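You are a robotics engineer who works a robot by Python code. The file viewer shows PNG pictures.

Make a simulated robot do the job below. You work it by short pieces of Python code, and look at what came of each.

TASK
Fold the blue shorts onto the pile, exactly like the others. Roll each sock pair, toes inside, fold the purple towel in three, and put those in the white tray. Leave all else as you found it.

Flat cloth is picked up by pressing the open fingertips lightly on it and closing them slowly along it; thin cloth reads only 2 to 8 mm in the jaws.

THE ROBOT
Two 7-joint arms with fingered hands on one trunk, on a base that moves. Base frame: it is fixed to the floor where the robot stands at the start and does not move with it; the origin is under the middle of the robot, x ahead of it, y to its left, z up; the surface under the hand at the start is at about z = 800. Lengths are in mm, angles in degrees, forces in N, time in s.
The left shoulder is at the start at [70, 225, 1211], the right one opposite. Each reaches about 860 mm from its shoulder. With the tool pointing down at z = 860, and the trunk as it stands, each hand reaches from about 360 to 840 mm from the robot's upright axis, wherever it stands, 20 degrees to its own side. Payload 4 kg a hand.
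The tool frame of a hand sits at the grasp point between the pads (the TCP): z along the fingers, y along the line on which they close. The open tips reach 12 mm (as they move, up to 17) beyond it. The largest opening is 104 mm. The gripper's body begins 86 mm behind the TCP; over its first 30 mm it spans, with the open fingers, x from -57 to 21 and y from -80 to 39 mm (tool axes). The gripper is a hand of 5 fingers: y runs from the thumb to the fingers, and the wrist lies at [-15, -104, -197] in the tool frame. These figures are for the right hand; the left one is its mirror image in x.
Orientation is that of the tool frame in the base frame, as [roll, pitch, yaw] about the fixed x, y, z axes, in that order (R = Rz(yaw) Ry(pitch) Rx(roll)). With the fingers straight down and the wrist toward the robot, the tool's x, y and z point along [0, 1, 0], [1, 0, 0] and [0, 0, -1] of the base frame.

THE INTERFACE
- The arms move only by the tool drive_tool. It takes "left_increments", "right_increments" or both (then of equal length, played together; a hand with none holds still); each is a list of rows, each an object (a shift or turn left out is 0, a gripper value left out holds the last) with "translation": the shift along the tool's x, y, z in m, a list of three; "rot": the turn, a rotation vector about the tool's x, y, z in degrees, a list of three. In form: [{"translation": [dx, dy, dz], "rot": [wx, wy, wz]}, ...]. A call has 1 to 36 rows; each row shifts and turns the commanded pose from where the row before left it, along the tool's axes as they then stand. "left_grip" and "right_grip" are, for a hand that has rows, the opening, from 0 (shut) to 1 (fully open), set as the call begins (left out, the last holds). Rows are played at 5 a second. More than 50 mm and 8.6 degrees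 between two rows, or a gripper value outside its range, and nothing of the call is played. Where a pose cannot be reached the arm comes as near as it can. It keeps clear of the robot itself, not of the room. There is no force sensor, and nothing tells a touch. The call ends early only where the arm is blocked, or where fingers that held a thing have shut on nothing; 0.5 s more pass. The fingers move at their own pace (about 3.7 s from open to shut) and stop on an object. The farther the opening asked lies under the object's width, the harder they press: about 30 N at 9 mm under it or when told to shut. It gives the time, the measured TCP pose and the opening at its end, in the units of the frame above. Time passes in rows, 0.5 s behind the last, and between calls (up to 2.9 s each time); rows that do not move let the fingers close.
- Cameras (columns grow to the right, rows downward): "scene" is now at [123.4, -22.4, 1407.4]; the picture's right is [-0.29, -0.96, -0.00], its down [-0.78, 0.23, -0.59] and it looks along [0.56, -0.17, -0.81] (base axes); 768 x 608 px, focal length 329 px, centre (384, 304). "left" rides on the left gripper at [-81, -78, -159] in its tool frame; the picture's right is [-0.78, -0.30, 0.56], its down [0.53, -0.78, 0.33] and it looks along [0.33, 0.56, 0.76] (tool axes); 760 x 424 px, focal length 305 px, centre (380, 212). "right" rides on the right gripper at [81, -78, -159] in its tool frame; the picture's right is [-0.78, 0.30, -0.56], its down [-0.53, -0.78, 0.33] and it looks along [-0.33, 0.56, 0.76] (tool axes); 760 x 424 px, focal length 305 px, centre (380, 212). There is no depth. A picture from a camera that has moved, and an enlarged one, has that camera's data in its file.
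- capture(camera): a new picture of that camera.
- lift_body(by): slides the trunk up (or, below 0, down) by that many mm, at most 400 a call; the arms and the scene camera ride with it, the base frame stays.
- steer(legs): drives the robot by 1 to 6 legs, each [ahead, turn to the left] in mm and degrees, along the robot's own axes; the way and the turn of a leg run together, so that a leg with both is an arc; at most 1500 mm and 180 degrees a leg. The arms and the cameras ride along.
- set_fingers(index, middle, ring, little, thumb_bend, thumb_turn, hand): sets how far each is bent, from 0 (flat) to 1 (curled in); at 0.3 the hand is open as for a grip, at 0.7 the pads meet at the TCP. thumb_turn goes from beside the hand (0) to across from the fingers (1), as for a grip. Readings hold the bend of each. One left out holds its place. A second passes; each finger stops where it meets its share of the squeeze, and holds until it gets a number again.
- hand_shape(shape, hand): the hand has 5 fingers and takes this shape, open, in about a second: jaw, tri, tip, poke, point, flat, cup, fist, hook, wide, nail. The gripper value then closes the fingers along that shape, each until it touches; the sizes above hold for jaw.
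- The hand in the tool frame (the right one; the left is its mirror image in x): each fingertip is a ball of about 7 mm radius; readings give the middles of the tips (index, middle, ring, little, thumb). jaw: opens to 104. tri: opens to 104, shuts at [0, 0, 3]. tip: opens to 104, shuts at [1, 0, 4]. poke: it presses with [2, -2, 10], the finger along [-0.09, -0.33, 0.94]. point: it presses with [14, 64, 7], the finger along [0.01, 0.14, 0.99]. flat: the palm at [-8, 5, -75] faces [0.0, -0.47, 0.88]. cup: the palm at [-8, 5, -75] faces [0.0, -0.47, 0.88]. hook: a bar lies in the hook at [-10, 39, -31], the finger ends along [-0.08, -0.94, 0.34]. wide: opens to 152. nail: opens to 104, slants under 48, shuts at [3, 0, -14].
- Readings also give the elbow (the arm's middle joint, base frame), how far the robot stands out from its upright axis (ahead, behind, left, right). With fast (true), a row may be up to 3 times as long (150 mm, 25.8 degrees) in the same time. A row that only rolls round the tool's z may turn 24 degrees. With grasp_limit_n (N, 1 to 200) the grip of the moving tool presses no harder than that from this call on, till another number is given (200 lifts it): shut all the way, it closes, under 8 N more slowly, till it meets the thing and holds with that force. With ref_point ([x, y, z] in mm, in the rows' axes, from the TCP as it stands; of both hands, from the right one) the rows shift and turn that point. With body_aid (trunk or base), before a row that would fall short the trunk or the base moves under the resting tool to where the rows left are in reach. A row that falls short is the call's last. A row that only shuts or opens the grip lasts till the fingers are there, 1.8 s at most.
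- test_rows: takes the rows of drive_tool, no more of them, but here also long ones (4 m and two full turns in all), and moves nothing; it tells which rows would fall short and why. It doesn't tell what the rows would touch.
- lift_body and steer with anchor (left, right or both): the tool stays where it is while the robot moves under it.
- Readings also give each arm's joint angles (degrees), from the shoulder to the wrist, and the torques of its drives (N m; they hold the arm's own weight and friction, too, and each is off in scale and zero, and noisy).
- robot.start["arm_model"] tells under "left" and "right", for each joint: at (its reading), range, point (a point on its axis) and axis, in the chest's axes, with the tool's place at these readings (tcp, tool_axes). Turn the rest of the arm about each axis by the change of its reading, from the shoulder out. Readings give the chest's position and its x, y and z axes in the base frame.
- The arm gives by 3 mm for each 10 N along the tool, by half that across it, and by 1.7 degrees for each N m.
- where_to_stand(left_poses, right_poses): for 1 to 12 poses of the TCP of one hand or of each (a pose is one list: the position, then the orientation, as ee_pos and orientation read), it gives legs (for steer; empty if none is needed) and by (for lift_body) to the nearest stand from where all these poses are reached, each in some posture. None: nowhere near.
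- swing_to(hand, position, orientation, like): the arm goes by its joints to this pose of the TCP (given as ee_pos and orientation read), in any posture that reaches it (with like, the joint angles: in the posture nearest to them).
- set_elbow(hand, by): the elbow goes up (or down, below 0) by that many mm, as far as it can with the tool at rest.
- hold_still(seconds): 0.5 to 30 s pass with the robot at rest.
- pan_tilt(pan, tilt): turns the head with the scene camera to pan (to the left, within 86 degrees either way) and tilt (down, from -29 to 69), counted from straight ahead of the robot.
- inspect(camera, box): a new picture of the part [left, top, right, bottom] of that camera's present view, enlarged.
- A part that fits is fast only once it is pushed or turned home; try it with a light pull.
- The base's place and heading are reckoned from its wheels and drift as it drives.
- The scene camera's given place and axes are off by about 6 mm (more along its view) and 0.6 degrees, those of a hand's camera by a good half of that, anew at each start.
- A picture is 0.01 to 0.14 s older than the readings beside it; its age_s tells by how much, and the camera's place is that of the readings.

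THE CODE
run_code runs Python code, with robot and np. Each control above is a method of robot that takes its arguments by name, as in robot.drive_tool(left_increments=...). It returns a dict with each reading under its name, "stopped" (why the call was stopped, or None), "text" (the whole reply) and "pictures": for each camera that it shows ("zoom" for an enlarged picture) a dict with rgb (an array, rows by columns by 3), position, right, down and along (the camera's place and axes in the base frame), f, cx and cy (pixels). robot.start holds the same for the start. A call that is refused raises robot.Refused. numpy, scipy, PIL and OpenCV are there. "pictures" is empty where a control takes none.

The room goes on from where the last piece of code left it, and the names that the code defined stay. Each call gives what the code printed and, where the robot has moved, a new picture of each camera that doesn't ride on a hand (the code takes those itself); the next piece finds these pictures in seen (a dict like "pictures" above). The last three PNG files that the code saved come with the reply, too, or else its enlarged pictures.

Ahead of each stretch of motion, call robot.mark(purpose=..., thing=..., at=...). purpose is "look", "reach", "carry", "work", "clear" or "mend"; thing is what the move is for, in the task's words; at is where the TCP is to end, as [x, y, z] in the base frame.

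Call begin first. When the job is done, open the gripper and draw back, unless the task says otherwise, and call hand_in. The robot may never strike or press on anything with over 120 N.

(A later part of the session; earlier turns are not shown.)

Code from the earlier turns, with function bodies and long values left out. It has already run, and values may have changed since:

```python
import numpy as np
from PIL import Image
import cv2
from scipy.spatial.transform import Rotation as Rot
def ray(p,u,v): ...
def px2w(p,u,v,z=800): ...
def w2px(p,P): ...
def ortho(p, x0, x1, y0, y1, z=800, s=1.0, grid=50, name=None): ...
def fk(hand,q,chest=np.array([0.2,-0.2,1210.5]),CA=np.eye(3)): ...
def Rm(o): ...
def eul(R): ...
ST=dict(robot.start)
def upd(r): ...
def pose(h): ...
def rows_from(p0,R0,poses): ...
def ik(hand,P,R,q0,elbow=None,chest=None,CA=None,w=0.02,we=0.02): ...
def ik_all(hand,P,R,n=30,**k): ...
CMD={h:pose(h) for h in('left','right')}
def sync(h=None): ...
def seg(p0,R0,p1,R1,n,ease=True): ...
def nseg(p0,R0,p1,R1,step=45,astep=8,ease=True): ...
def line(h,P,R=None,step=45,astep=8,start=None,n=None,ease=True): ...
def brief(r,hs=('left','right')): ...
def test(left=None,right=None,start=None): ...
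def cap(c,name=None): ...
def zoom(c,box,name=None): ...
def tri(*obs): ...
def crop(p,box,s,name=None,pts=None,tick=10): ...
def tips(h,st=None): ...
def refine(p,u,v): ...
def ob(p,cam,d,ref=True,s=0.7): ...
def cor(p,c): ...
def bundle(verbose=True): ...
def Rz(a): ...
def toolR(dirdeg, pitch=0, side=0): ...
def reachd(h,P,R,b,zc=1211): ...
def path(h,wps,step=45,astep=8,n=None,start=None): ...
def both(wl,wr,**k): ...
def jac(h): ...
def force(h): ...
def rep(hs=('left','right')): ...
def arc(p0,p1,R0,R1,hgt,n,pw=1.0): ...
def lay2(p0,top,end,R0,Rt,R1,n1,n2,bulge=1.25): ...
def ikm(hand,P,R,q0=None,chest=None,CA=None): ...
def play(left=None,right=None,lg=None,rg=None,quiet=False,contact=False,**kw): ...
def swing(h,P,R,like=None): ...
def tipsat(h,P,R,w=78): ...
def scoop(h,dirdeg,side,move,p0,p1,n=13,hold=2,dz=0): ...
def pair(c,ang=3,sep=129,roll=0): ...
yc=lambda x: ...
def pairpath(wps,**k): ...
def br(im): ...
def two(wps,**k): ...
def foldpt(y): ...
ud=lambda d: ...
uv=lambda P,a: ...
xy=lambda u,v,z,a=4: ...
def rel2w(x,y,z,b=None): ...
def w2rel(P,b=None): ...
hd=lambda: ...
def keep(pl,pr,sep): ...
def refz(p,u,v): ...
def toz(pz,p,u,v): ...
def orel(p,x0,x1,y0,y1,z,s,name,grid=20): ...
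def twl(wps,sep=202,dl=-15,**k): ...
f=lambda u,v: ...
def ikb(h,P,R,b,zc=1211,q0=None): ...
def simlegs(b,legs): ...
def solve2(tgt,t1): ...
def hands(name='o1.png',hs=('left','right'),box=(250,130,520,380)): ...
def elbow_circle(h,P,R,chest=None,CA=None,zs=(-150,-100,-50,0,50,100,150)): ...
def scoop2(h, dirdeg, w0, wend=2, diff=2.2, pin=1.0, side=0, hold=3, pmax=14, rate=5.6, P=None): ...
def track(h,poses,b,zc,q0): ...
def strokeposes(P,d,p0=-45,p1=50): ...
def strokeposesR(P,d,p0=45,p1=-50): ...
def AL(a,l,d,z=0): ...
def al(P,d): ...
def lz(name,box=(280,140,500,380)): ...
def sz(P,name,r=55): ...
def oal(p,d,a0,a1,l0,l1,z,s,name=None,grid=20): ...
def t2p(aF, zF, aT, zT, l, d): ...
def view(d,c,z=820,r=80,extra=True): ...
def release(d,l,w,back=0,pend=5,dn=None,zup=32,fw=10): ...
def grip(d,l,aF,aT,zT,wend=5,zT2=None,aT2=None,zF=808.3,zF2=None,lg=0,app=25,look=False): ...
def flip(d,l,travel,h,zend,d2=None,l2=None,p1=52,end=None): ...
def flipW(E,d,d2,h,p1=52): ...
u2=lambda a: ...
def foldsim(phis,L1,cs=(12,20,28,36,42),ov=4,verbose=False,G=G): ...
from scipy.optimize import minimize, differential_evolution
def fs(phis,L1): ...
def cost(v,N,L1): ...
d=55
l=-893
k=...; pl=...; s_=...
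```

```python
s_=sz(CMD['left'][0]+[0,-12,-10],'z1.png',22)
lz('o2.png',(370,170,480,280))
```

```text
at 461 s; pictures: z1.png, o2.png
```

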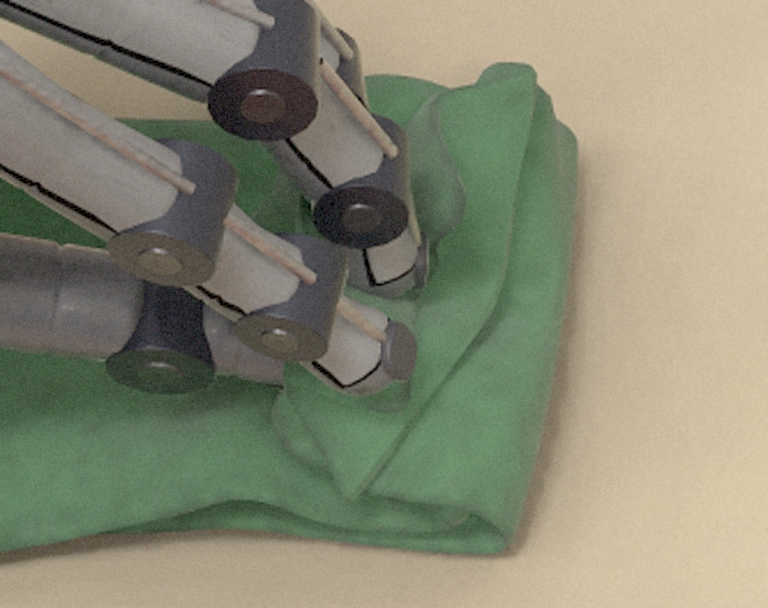

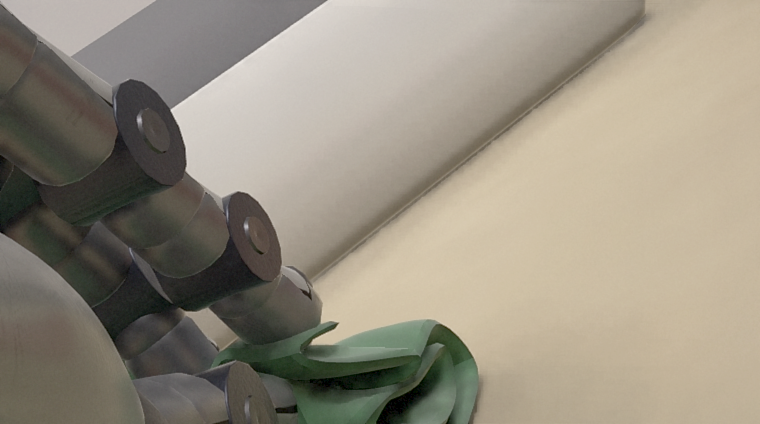

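```python
def tipsnow(d):
    P,R=CMD['left']; w=ST['left_width']; F=P+R@np.array([0,w/2+7.3,3.7]); T=P+R@np.array([0,-w/2-7.3,3.7])
    return al(F,d)[0],F[2],al(T,d)[0],T[2]
def pinrelease(d,l,aF,zF,zT,w,n=9):
    a0,z0,a1,z1=tipsnow(d); w0=np.hypot(a1-a0,z1-z0)-14.6; out=[]
    for i in range(1,n+1):
        t=i/n; wi=min(w,w0+5.6*i); s=min(1,t*1.6)
        af=a0+(aF-a0)*s; zf=z0+(zF-z0)*s; zt=z1+(zT-z1)*t
        out.append(t2p(af,zf,af+np.sqrt(max(1,(wi+14.6)**2-(zf-zt)**2)),zt,l,d)[0])
    pl=[];st=CMD['left']
    for o in out: pl+=line('left',o[0],o[1],start=st,n=max(1,int(np.ceil(np.degrees(Rot.from_matrix(st[1].T@o[1]).magnitude())/8.5))),ease=False); st=o
    return pl
play(line('left',AL(-221,l,d,832),n=3),None,quiet=True); print(np.round(tipsnow(d)))
pl=pinrelease(d,l,-247,817.5,824,46)
print(len(pl)); r=test(pl,None)
if 'every row' in r['text']:
    play(pl,None,lg=46/104,contact=True,quiet=True); rep(('left',))
    lz('o2.png',(240,100,560,420)); s_=sz(CMD['left'][0]+[0,-12,-10],'z1.png',35)
```

```text
[-228.  835. -219.  824.]
13
every row is in reach
left fingertips at the last pose, as now bent (base frame): [[597.0, -689.0, 818.0], [613.0, -699.0, 817.0], [629.0, -706.0, 822.0], [639.0, -717.0, 835.0], [613.0, -682.0, 820.0]]
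left z [605.6, -689.5, 822.8] d [-1.3  0.7 -1.6] F [-1.4  0.1  0.3] w 46.8 tips [[-5.3, 30.3, 3.6], [11.5, 30.5, 3.8], [-0.3, -31.6, 2.5]]
at 465 s; pictures: scene, o2.png, z1.png
```

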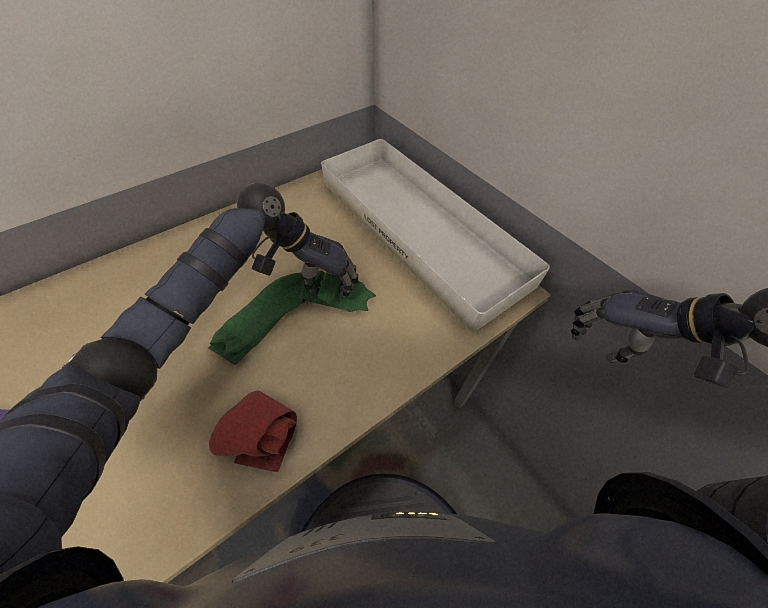

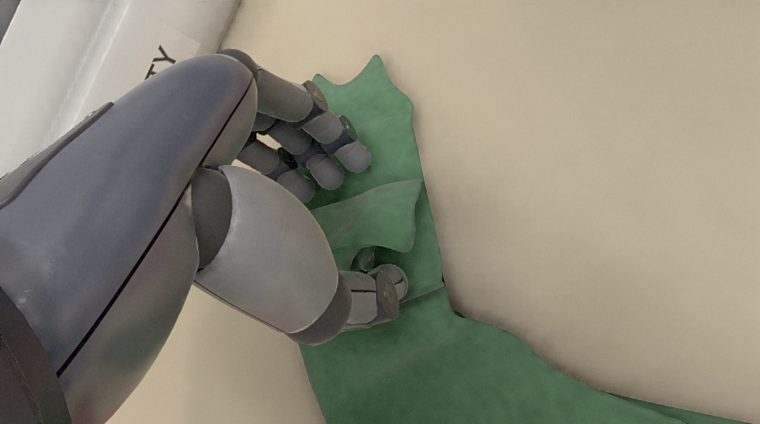

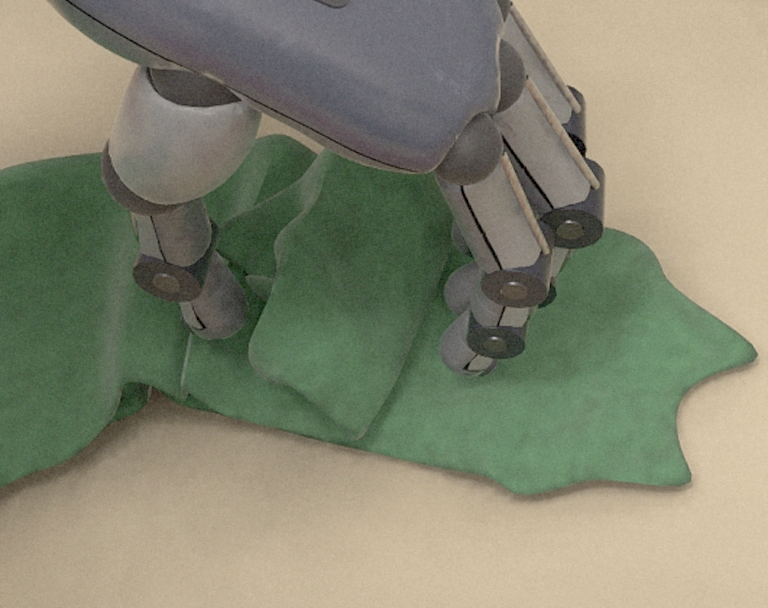

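```python
pl=path('left',[(AL(-222,l,d,850),toolR(d-180,-4)),(AL(-290,l,d,856),toolR(d-180,-3))],step=22)
play(pl,None,lg=40/104)
s_,za=view(d,AL(-250,-895,d,812),z=812,r=100)
s2=cor(zoom('scene',[200,240,400,390]),'scene'); ortho(s2,480,740,-860,-400,808,2,20,'z1.png')
```

```text
t 466.1 stopped None chest [92.3, -481.9, 1180.8] base [95.5, -481.5, -28.3]
  left [564.1, -749.2, 855.2] [-176.6, -0.1, -34.8] w 39.5 q [52.3, 11.2, -48.6, 74.7, 70.7, -84.1, -51.4] elbow [518.1, -399.0, 992.0] cmd-meas [ 1.1 -0.6  0.8]
at 466 s; pictures: scene, o1.png, z2.png, z1.png
```

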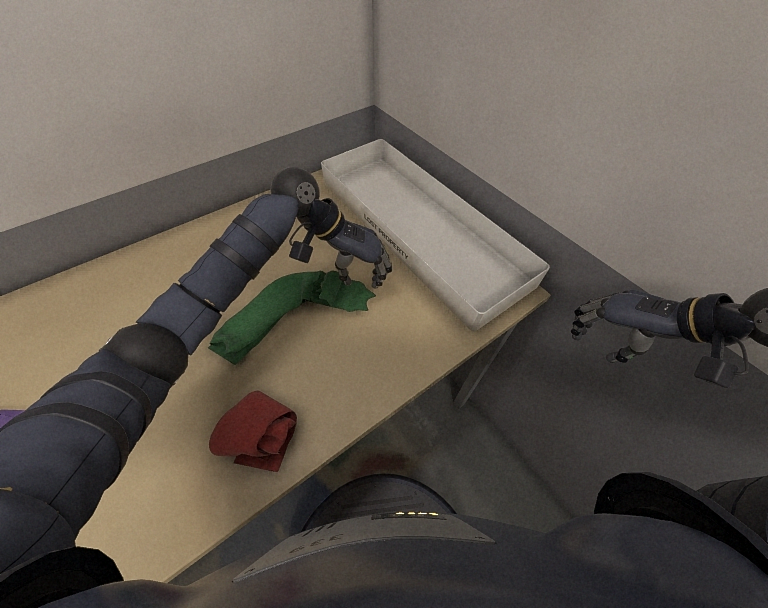

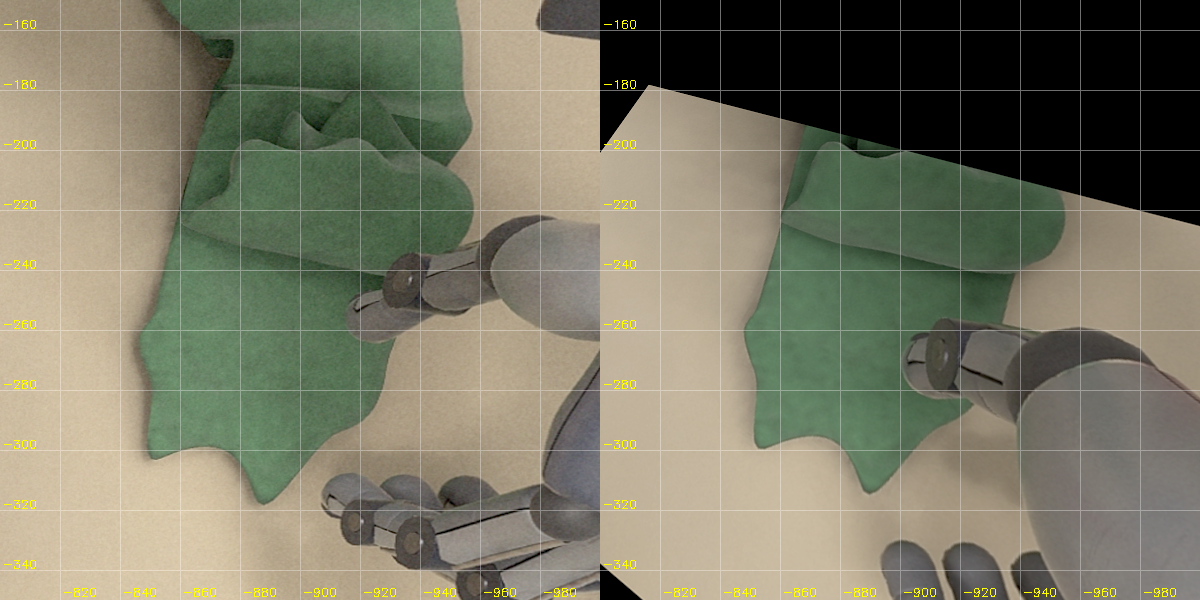

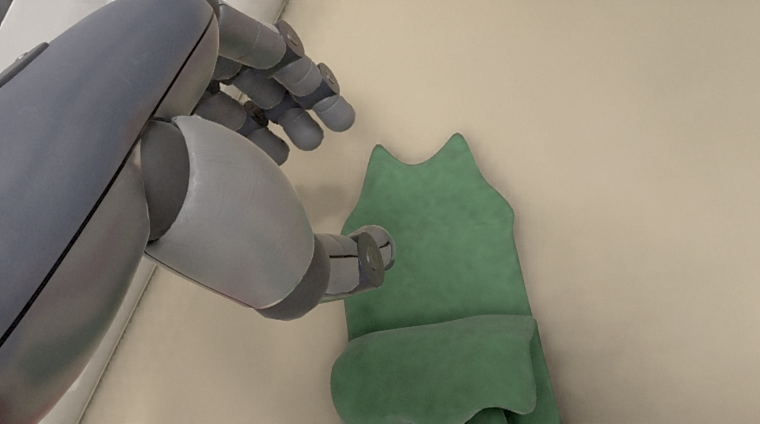

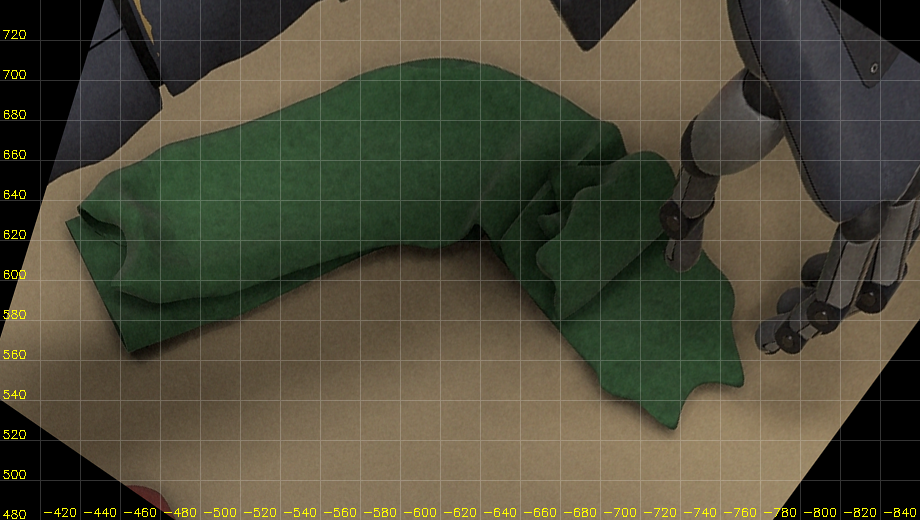

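```python
d=42;
print(al(np.array([526,-737.]),d),al(np.array([547,-771.]),d),al(np.array([600,-705.]),d))
l=-893
if grip(d,l,-120,-59,810.5,wend=4,zF=807,app=22):
    lz('o1.png',(240,100,560,420)); P=CMD['left'][0]; print(P)
    pl=path('left',[(P+[-3,-8,10],toolR(d-180+2,-6)),(AL(-313,-899,55,828),toolR(55-180,0))],step=12)
    r=test(pl,None)
    if 'every row' in r['text']:
        play(pl,None); rep(('left',))
        lz('o2.png',(240,100,560,420)); s2=cor(zoom('scene',[200,240,400,390]),'scene'); ortho(s2,480,740,-860,-400,808,2,20,'z1.png')
```

```text
[-102.3 -899.7] [-109.4 -939. ] [ -25.9 -925.4]
w0 47 p -3
every row is in reach
left fingertips at the last pose, as now bent (base frame): [[523.0, -722.0, 802.0], [534.0, -735.0, 802.0], [543.0, -748.0, 806.0], [550.0, -762.0, 817.0], [567.0, -690.0, 813.0]]
left z [529.0, -723.7, 813.4] d [-1.9 -0.   1. ] F [1.2 2.4 5.6] w 45.5 tips [[-5.3, 29.4, 4.2], [10.9, 29.6, 4.4], [-0.4, -31.2, 3.0]]
left z [543.6, -710.8, 813.7] d [-2.8 -1.1  1.3] F [-1.1  1.4  6.4] w 0.0 tips [[-5.4, 6.5, 5.0], [11.2, 3.9, 5.1], [-1.3, -5.4, 3.4]]
[ 546.4 -709.7  812.4]
every row is in reach
left fingertips at the last pose, as now bent (base frame): [[548.0, -773.0, 822.0], [564.0, -782.0, 822.0], [578.0, -787.0, 826.0], [590.0, -798.0, 839.0], [558.0, -767.0, 823.0]]
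t 472.4 stopped None chest [92.3, -481.8, 1180.9] base [95.5, -481.5, -28.3]
  left [555.6, -771.8, 826.3] [-179.9, 0.1, -35.1] w 0.0 q [50.9, 8.3, -49.6, 68.7, 71.7, -79.0, -55.8] elbow [508.0, -412.0, 984.0] cmd-meas [ 1.3 -0.2  1.7]
left z [555.6, -771.8, 826.3] d [-1.3  0.2 -1.7] F [ 0.4  5.2 -0.5] w 0.0 tips [[-7.0, 1.7, 4.2], [11.7, 2.9, 5.3], [-1.3, -5.4, 3.4]]
at 472 s; pictures: scene, o1.png, o2.png, z1.png
```

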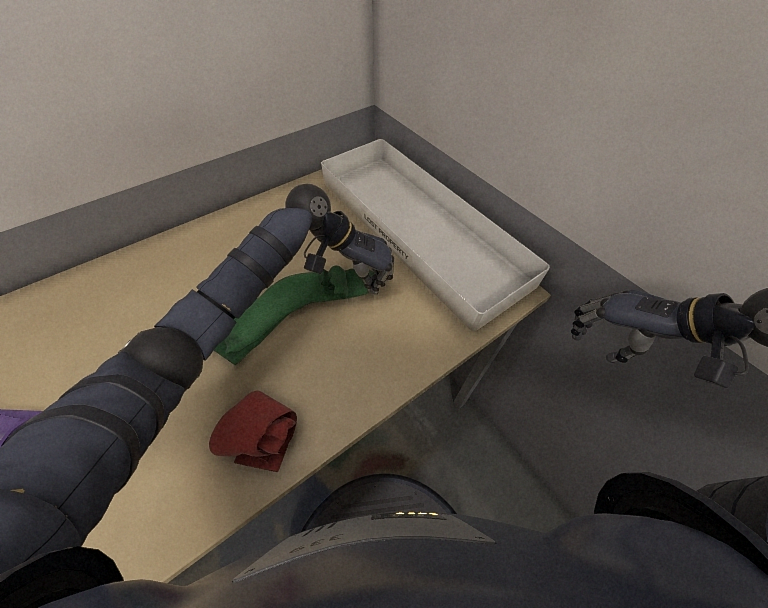

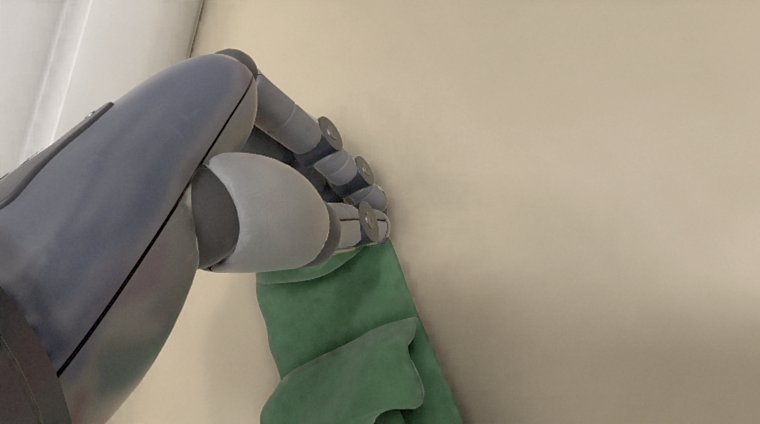

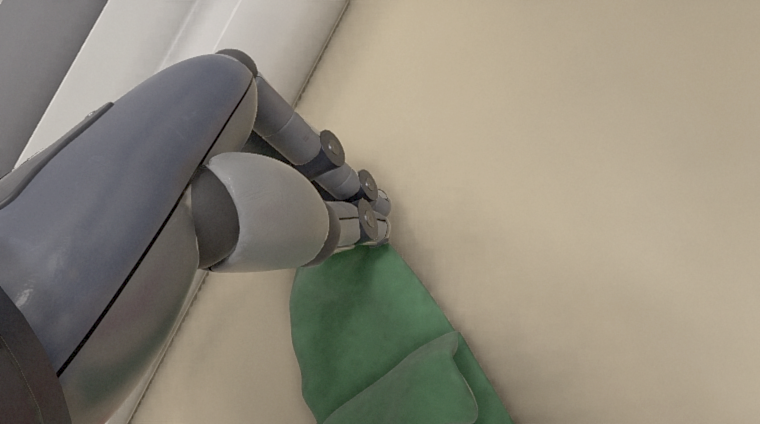

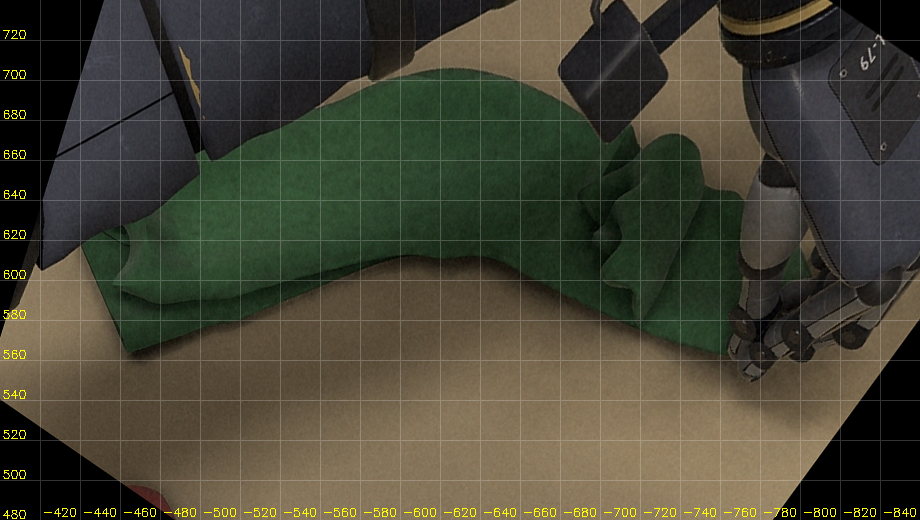

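```python
d=68; print(al(CMD['left'][0],d))
pl=flipW(AL(-430,-809,68,838),55,68,858,52)
r=test(pl,None)
if 'every row' in r['text']:
    play(pl,None); rep(('left',))
    lz('o2.png',(240,100,560,420)); s_=sz(CMD['left'][0]+[25,-10,-15],'z1.png',40); oal(s_,68,-510,-350,-930,-770,820,3,'o1.png')
```

```text
[-507.2 -805.5]
every row is in reach
left fingertips at the last pose, as now bent (base frame): [[580.0, -703.0, 836.0], [596.0, -711.0, 836.0], [613.0, -712.0, 836.0], [631.0, -709.0, 845.0], [587.0, -701.0, 830.0]]
t 475.2 stopped None chest [92.4, -481.7, 1180.9] base [95.5, -481.5, -28.3]
  left [588.1, -701.7, 836.7] [127.9, -0.1, -21.9] w 0.0 q [25.5, 14.5, -16.6, 67.3, 109.2, -74.7, -90.8] elbow [434.0, -321.0, 899.0] cmd-meas [ 0.9 -0.   1.3]
left z [588.1, -701.7, 836.7] d [-0.9  0.  -1.3] F [ 6.1 -5.4 -0.4] w 0.0 tips [[-7.0, 1.7, 4.2], [11.7, 2.9, 5.3], [-1.3, -5.4, 3.4]]
at 475 s; pictures: scene, o2.png, z1.png, o1.png
```

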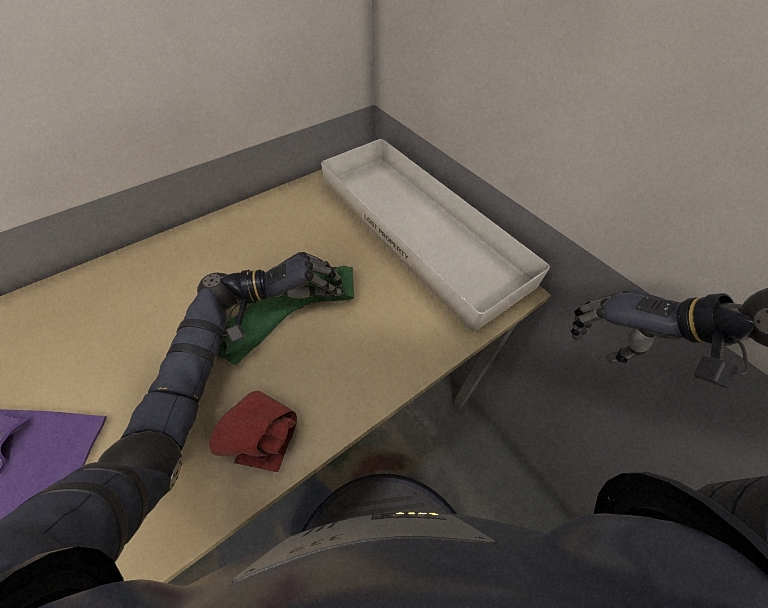

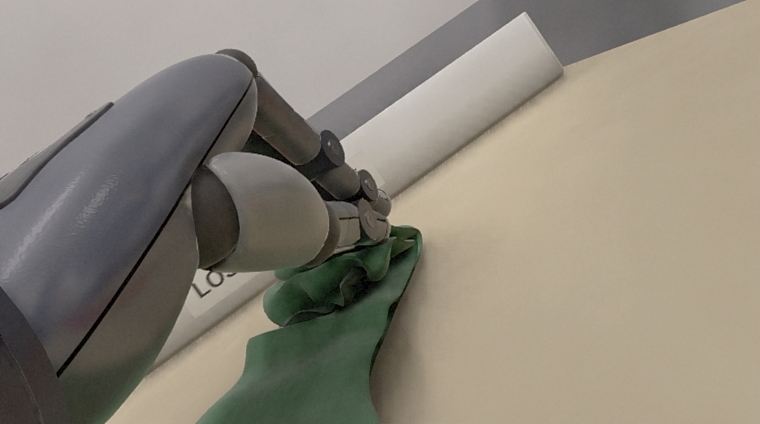

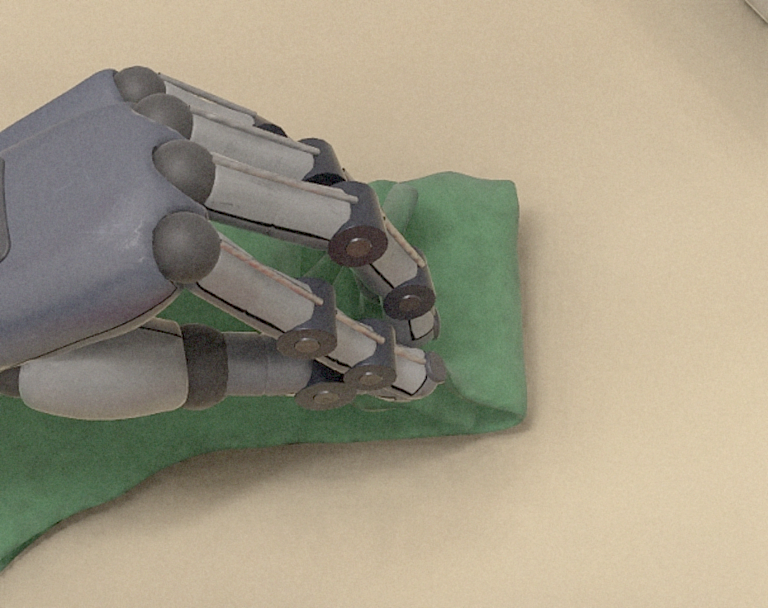

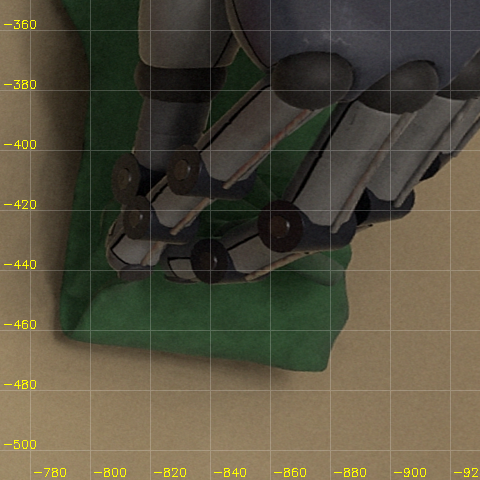

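```python
d=68;l=-809
a,z=al(CMD['left'][0],d)[0],CMD['left'][0][2]
pl=line('left',AL(a+5,l,d,z-3),n=2,ease=False)
play(pl,None,quiet=True)
pl=line('left',AL(a+19,l,d,z+10),toolR(d-180,50),n=4,ease=False)
pl+=path('left',[(AL(a+27,l,d,z+26),toolR(d-180,34)),(AL(a+0,-836,d,z+34),toolR(d-180,0))],start=pl[-1],step=16,astep=8.4)
r=test(pl,None)
if 'every row' in r['text']:
    play(pl,None,lg=36/104)
    r=upd(robot.set_elbow(hand='left',by=110)); brief(r,('left',))
    s_,za=view(d,AL(-430,-840,d,818),z=818)
```

```text
every row is in reach
left fingertips at the last pose, as now bent (base frame): [[606.0, -711.0, 867.0], [622.0, -718.0, 866.0], [638.0, -722.0, 870.0], [653.0, -729.0, 883.0], [614.0, -707.0, 867.0]]
t 478.8 stopped None chest [92.4, -481.8, 1180.4] base [95.5, -481.5, -28.3]
  left [613.0, -712.1, 871.1] [-179.7, -0.1, -22.0] w 36.0 q [50.7, 18.9, -43.9, 79.1, 71.7, -80.8, -44.4] elbow [529.0, -353.0, 991.0] cmd-meas [1.  0.2 0.9]
t 480.2 stopped None chest [92.3, -481.8, 1179.9] base [95.5, -481.5, -28.3]
  left [613.0, -712.5, 871.2] [-179.8, -0.2, -21.9] w 36.0 q [74.2, 29.4, -84.8, 79.2, 100.8, -55.4, -42.6] elbow [581.0, -324.0, 1101.0] cmd-meas [1.  0.6 0.8]
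at 480 s; pictures: scene, o1.png, z1.png, z2.png
```

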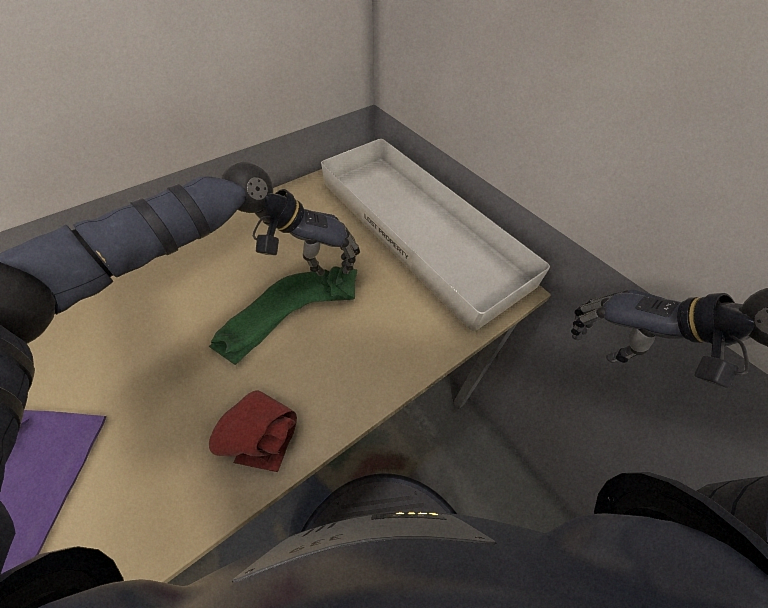

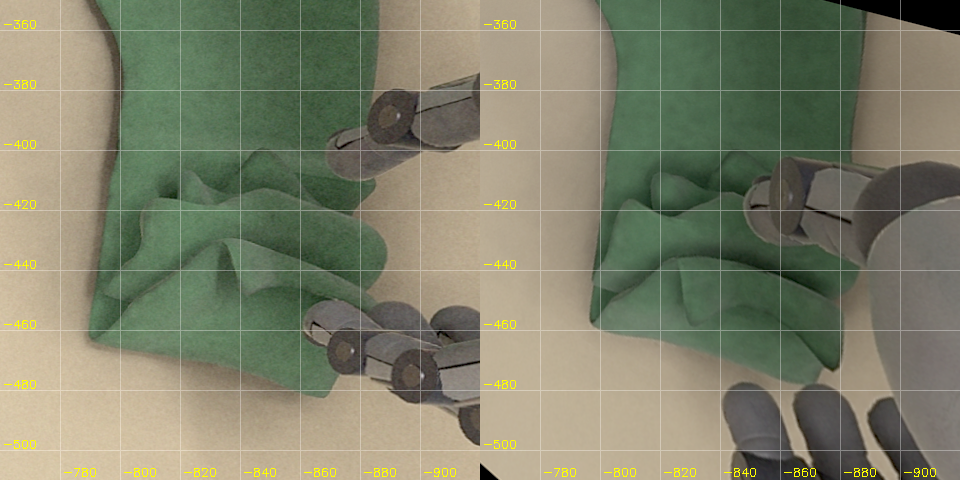

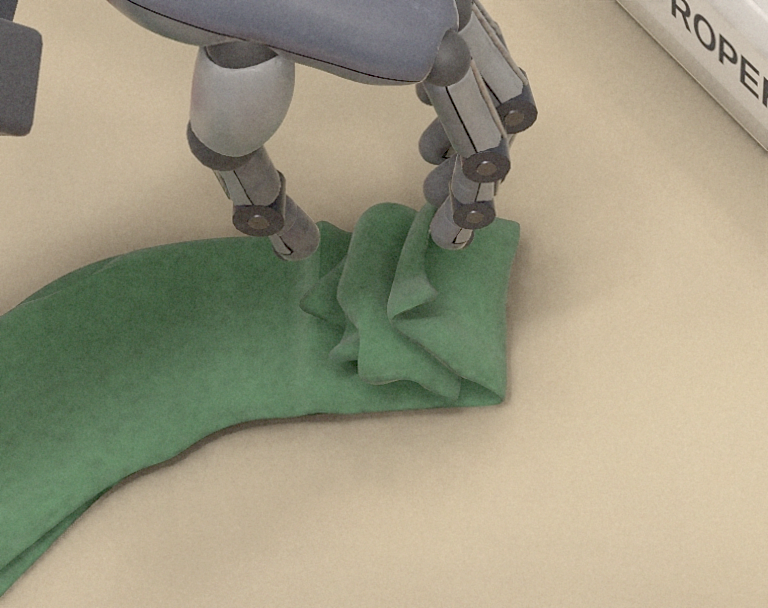

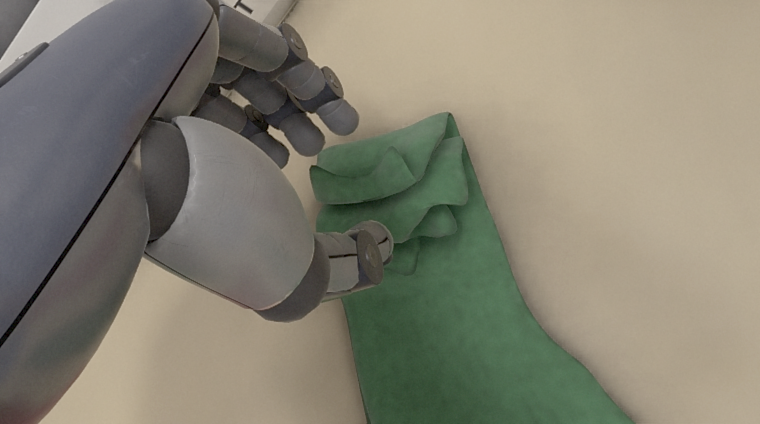

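```python
s2=cor(zoom('scene',[200,240,400,390]),'scene')
im=ortho(s2,480,740,-860,-400,810,2,0)
f_=im.astype(int); m=((f_[...,1]-f_[...,0]>6)&(f_[...,1]>f_[...,2])).astype(np.uint8)
m=cv2.morphologyEx(m,cv2.MORPH_CLOSE,np.ones((5,5)))
rr,cc=np.nonzero(m[::6,::6]); G2=np.stack([740-rr*3.,-400-cc*3.],1)
def fs2(phis,cs,ov,G,pk0,extra=None):
    P=G.copy(); pk=pk0.copy(); lay=pk0*1; info=[]
    X=None if extra is None else np.array(extra,float)
    for k,ph in enumerate(phis):
        n=u2(ph); a=P@n; q=np.percentile(a[pk],98)-ov[k]+cs[k]
        mv=(a<q)|pk; s=q-a[mv]
        P[mv]+=np.outer(s+np.maximum(s-cs[k],0),n); lay[mv&~pk]=k+2; pk|=mv
        a=P[pk]@n; l=P[pk]@u2(ph+90); info.append((q,a.max()-a.min(),l.max()-l.min()))
    return P,pk,lay,info
pk0=(G2@u2(68)<-415)&(G2[:,1]<-640)
def cost2(v,cs,ov):
    P,pk,lay,info=fs2(v,cs,ov,G2,pk0); (cx,cy),(w,h),ang=cv2.minAreaRect(P.astype(np.float32))
    return w+h+0.3*(info[-1][1]+info[-1][2])
for cs,ov in (((16,22,27),(-3,0,0)),((16,22,27),(5,10,12))):
    s=differential_evolution(cost2,[(50,130)]*3,args=(cs,ov),seed=1,maxiter=30,popsize=10,tol=1e-3)
    P,pk,lay,info=fs2(s.x,cs,ov,G2,pk0); n=u2(s.x[-1])
    print(s.x.round(),np.round(info).tolist(),np.round(cv2.minAreaRect(P.astype(np.float32))[1]),'tail',round((P[~pk]@n).max()-info[-1][0]))
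im=ortho(s2,480,740,-860,-400,810,2,20); col=[(0,0,0),(255,0,0),(255,255,0),(0,0,255),(255,140,0),(200,0,200)]
for q,k in zip(G2,lay): cv2.circle(im,(int((-400-q[1])*2),int((740-q[0])*2)),1,col[k],-1)
Image.fromarray(im).save('o1.png')
```

```text
[ 67.  92. 109.] [[-377.0, 68.0, 98.0], [-620.0, 78.0, 105.0], [-689.0, 80.0, 94.0]] [94. 80.] tail 73
[ 87.  59. 112.] [[-650.0, 72.0, 112.0], [-199.0, 68.0, 115.0], [-740.0, 98.0, 86.0]] [90. 98.] tail 98
at 480 s; pictures: o1.png
```

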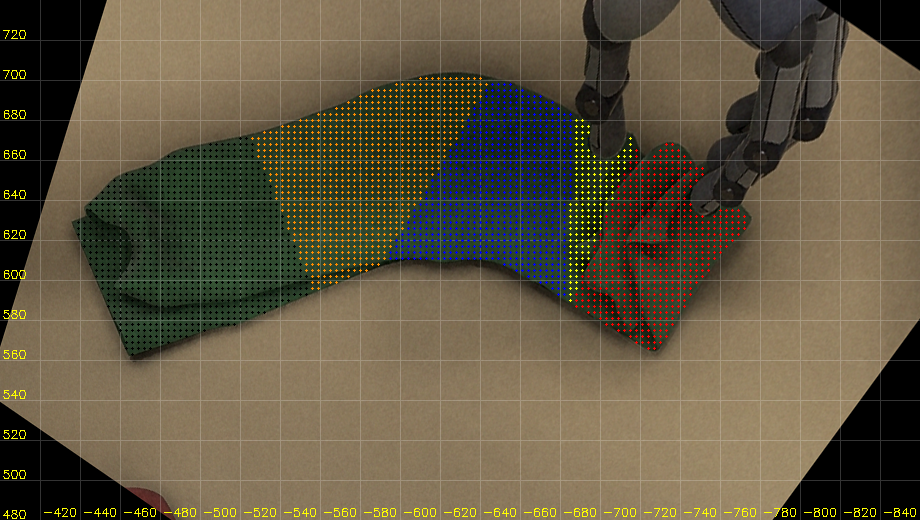

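```python
robot.mark(purpose='work',thing='roll the green sock pair',at=[634,-657,838])
d=57;l=-908
if grip(d,l,-314,-273,821.5,wend=8,zF=808,app=30):
    lz('o1.png',(240,100,560,420)); print(al(CMD['left'][0],68))
    pl=flipW(AL(-374,-832,68,839),57,76,862,52); k=int(len(pl)*0.45)
    r=test(pl,None)
    if 'every row' in r['text']:
        play(pl[:k],None); rep(('left',))
        lz('o2.png',(240,100,560,420)); s_=sz(CMD['left'][0]+[0,10,-25],'z1.png',40)
```

```text
w0 29 p -18
every row is in reach
left fingertips at the last pose, as now bent (base frame): [[590.0, -744.0, 798.0], [605.0, -753.0, 798.0], [618.0, -765.0, 800.0], [626.0, -781.0, 809.0], [618.0, -714.0, 830.0]]
left z [599.5, -742.1, 817.7] d [-1.5 -0.4 -0.6] F [-6.6  5.5  2.5] w 30.5 tips [[-5.6, 21.2, 2.4], [11.0, 21.0, 3.7], [0.2, -21.9, 3.1]]
left z [605.5, -733.3, 817.1] d [-1.2 -0.4 -0.6] F [-6.5  5.4  0.6] w 0.0 tips [[-7.2, 4.6, 5.0], [10.9, 4.0, 6.1], [0.5, -11.1, 4.1]]
[-452.3 -837.1]
every row is in reach
left fingertips at the last pose, as now bent (base frame): [[622.0, -663.0, 838.0], [639.0, -667.0, 838.0], [656.0, -665.0, 837.0], [674.0, -660.0, 846.0], [631.0, -655.0, 827.0]]
t 485.9 stopped None chest [92.2, -482.3, 1179.9] base [95.5, -481.5, -28.3]
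  left [610.7, -716.3, 855.1] [176.3, -0.1, -28.6] w 0.0 q [69.9, 27.9, -80.8, 74.1, 105.8, -58.0, -55.9] elbow [575.0, -330.0, 1079.0] cmd-meas [1.5 0.2 0.7]
left z [610.7, -716.3, 855.1] d [-1.5 -0.2 -0.7] F [-5.4  4.1  0.6] w 0.0 tips [[-5.8, 4.8, 5.1], [10.9, 4.0, 6.1], [-0.1, -9.2, 4.1]]
at 486 s; pictures: scene, o1.png, o2.png, z1.png
```

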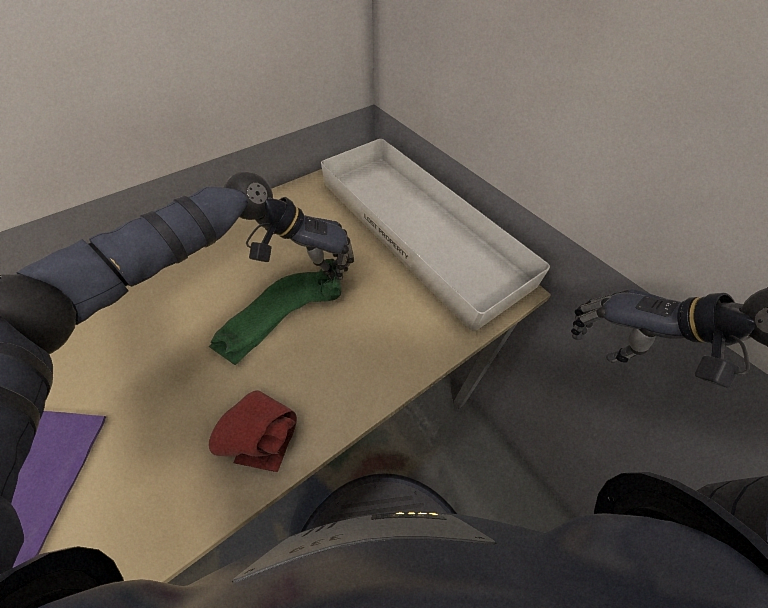

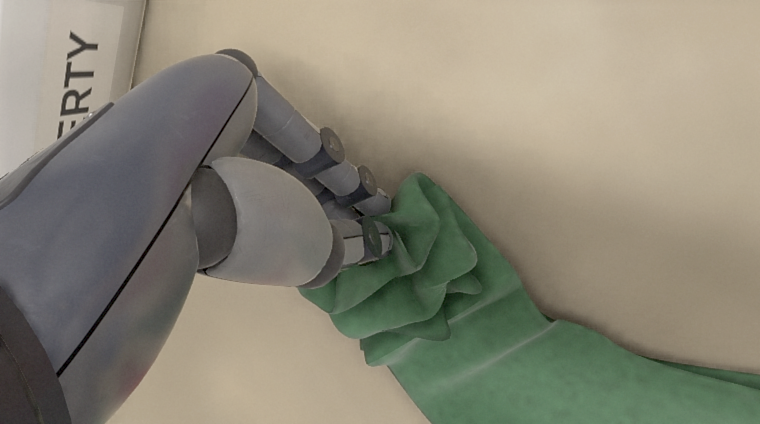

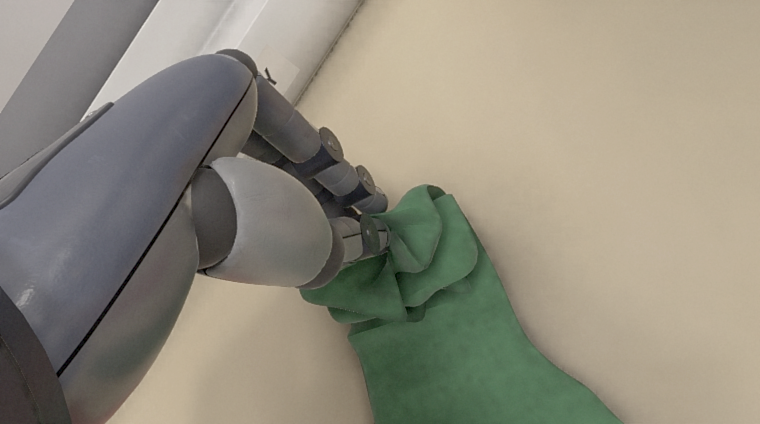

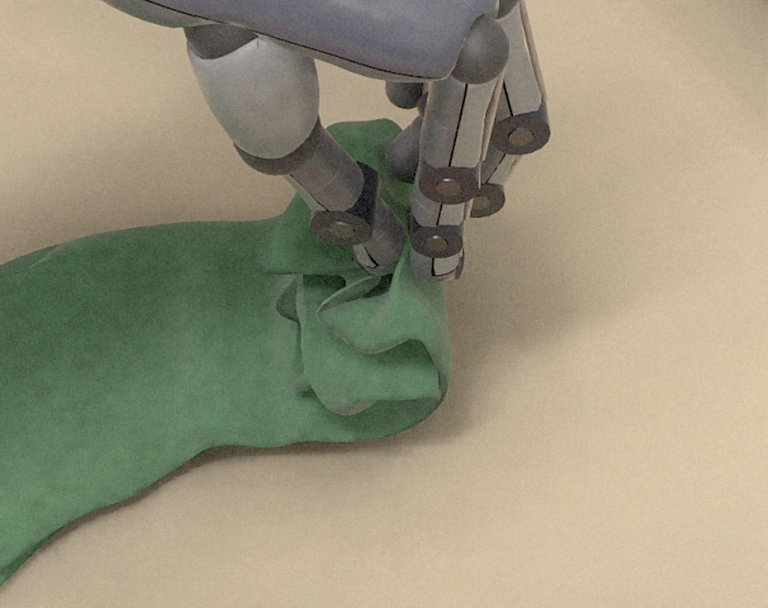

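```python
play(pl[k:],None); rep(('left',))
lz('o2.png',(240,100,560,420)); s_=sz(CMD['left'][0]+[10,-10,-15],'z1.png',40); oal(s_,68,-460,-300,-920,-760,822,3,'o1.png')
```

```text
t 488.1 stopped None chest [92.4, -481.6, 1180.2] base [95.5, -481.5, -28.3]
  left [630.2, -658.2, 838.2] [127.9, -0.2, -14.0] w 0.0 q [31.7, 34.7, -43.0, 69.6, 142.9, -56.9, -103.0] elbow [484.0, -236.0, 951.0] cmd-meas [ 1.1 -0.2  0.8]
left z [630.2, -658.2, 838.2] d [-1.1  0.2 -0.8] F [  2.  -11.5  -0.5] w 0.0 tips [[-5.8, 4.8, 5.1], [10.9, 4.0, 6.1], [1.1, -8.1, 4.0]]
at 488 s; pictures: scene, o2.png, z1.png, o1.png
```

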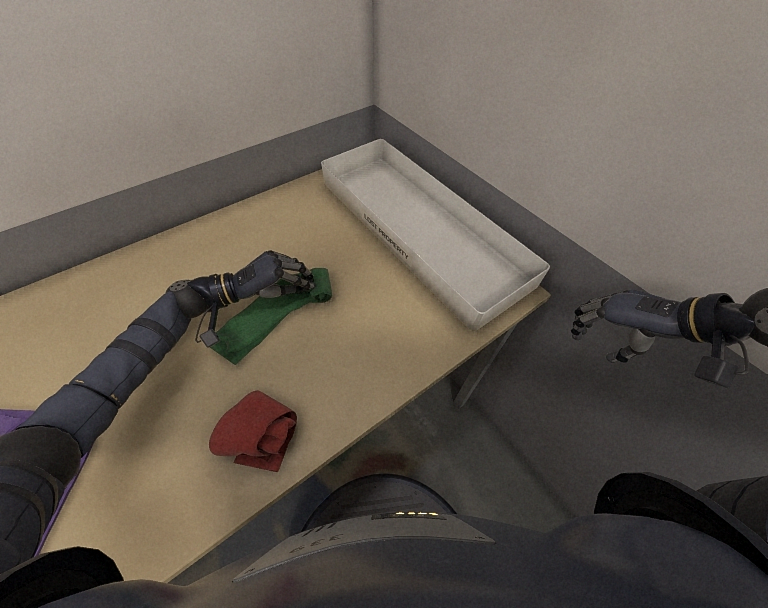

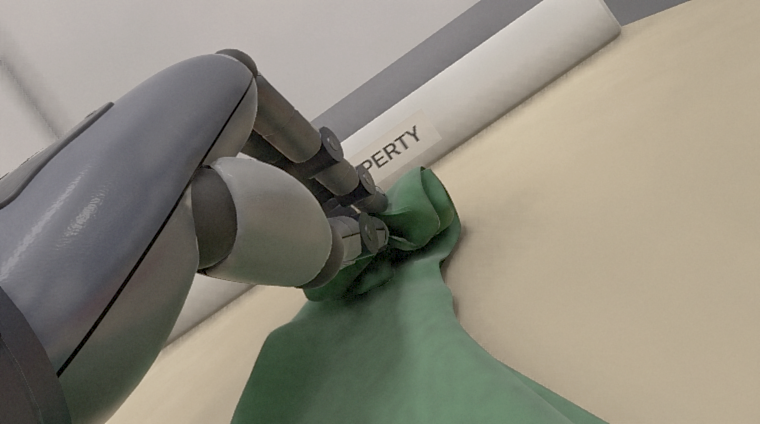

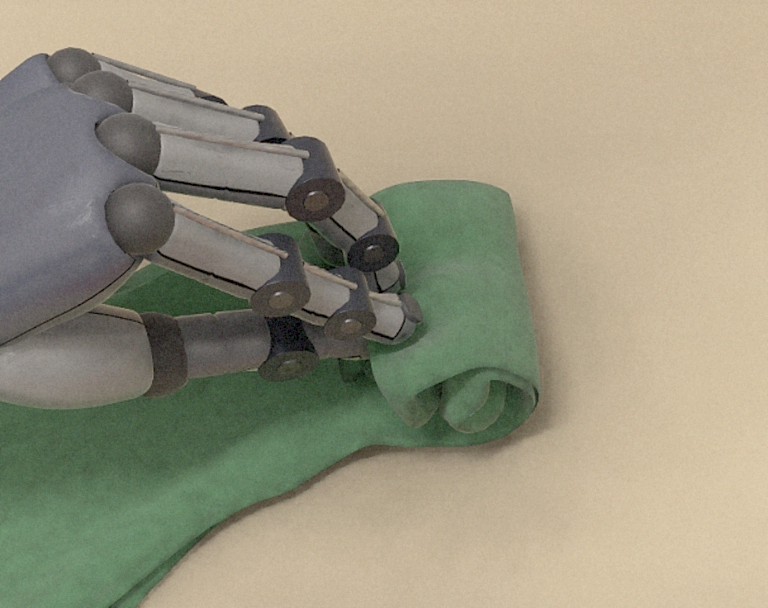

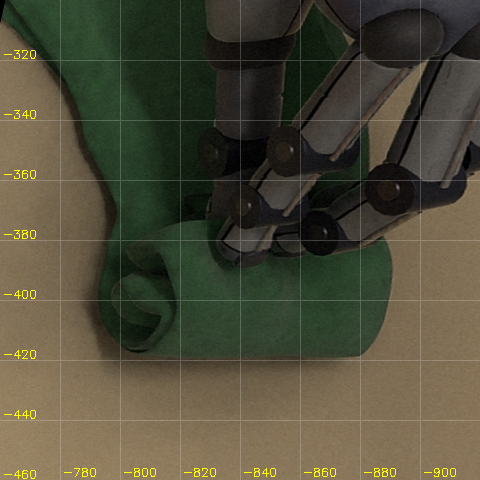

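```python
d=76; a0,l=al(CMD['left'][0],d)
play(line('left',AL(a0+7,l,d,831),n=3),None,quiet=True)
release(d,l,38,pend=0,zup=40,fw=8,back=18)
s_,za=view(68,AL(-385,-840,68,822),z=822)
```

```text
every row is in reach
left fingertips at the last pose, as now bent (base frame): [[622.0, -668.0, 865.0], [638.0, -671.0, 865.0], [655.0, -670.0, 869.0], [670.0, -676.0, 882.0], [632.0, -657.0, 866.0]]
t 491.9 stopped None chest [92.3, -481.6, 1180.7] base [95.5, -481.5, -28.3]
  left [628.7, -664.7, 870.5] [-179.6, -0.2, -14.1] w 39.2 q [66.6, 37.3, -74.7, 87.0, 91.2, -58.1, -34.5] elbow [571.0, -273.0, 1077.0] cmd-meas [1.1 0.2 0.5]
at 492 s; pictures: scene, o1.png, z1.png, z2.png
```

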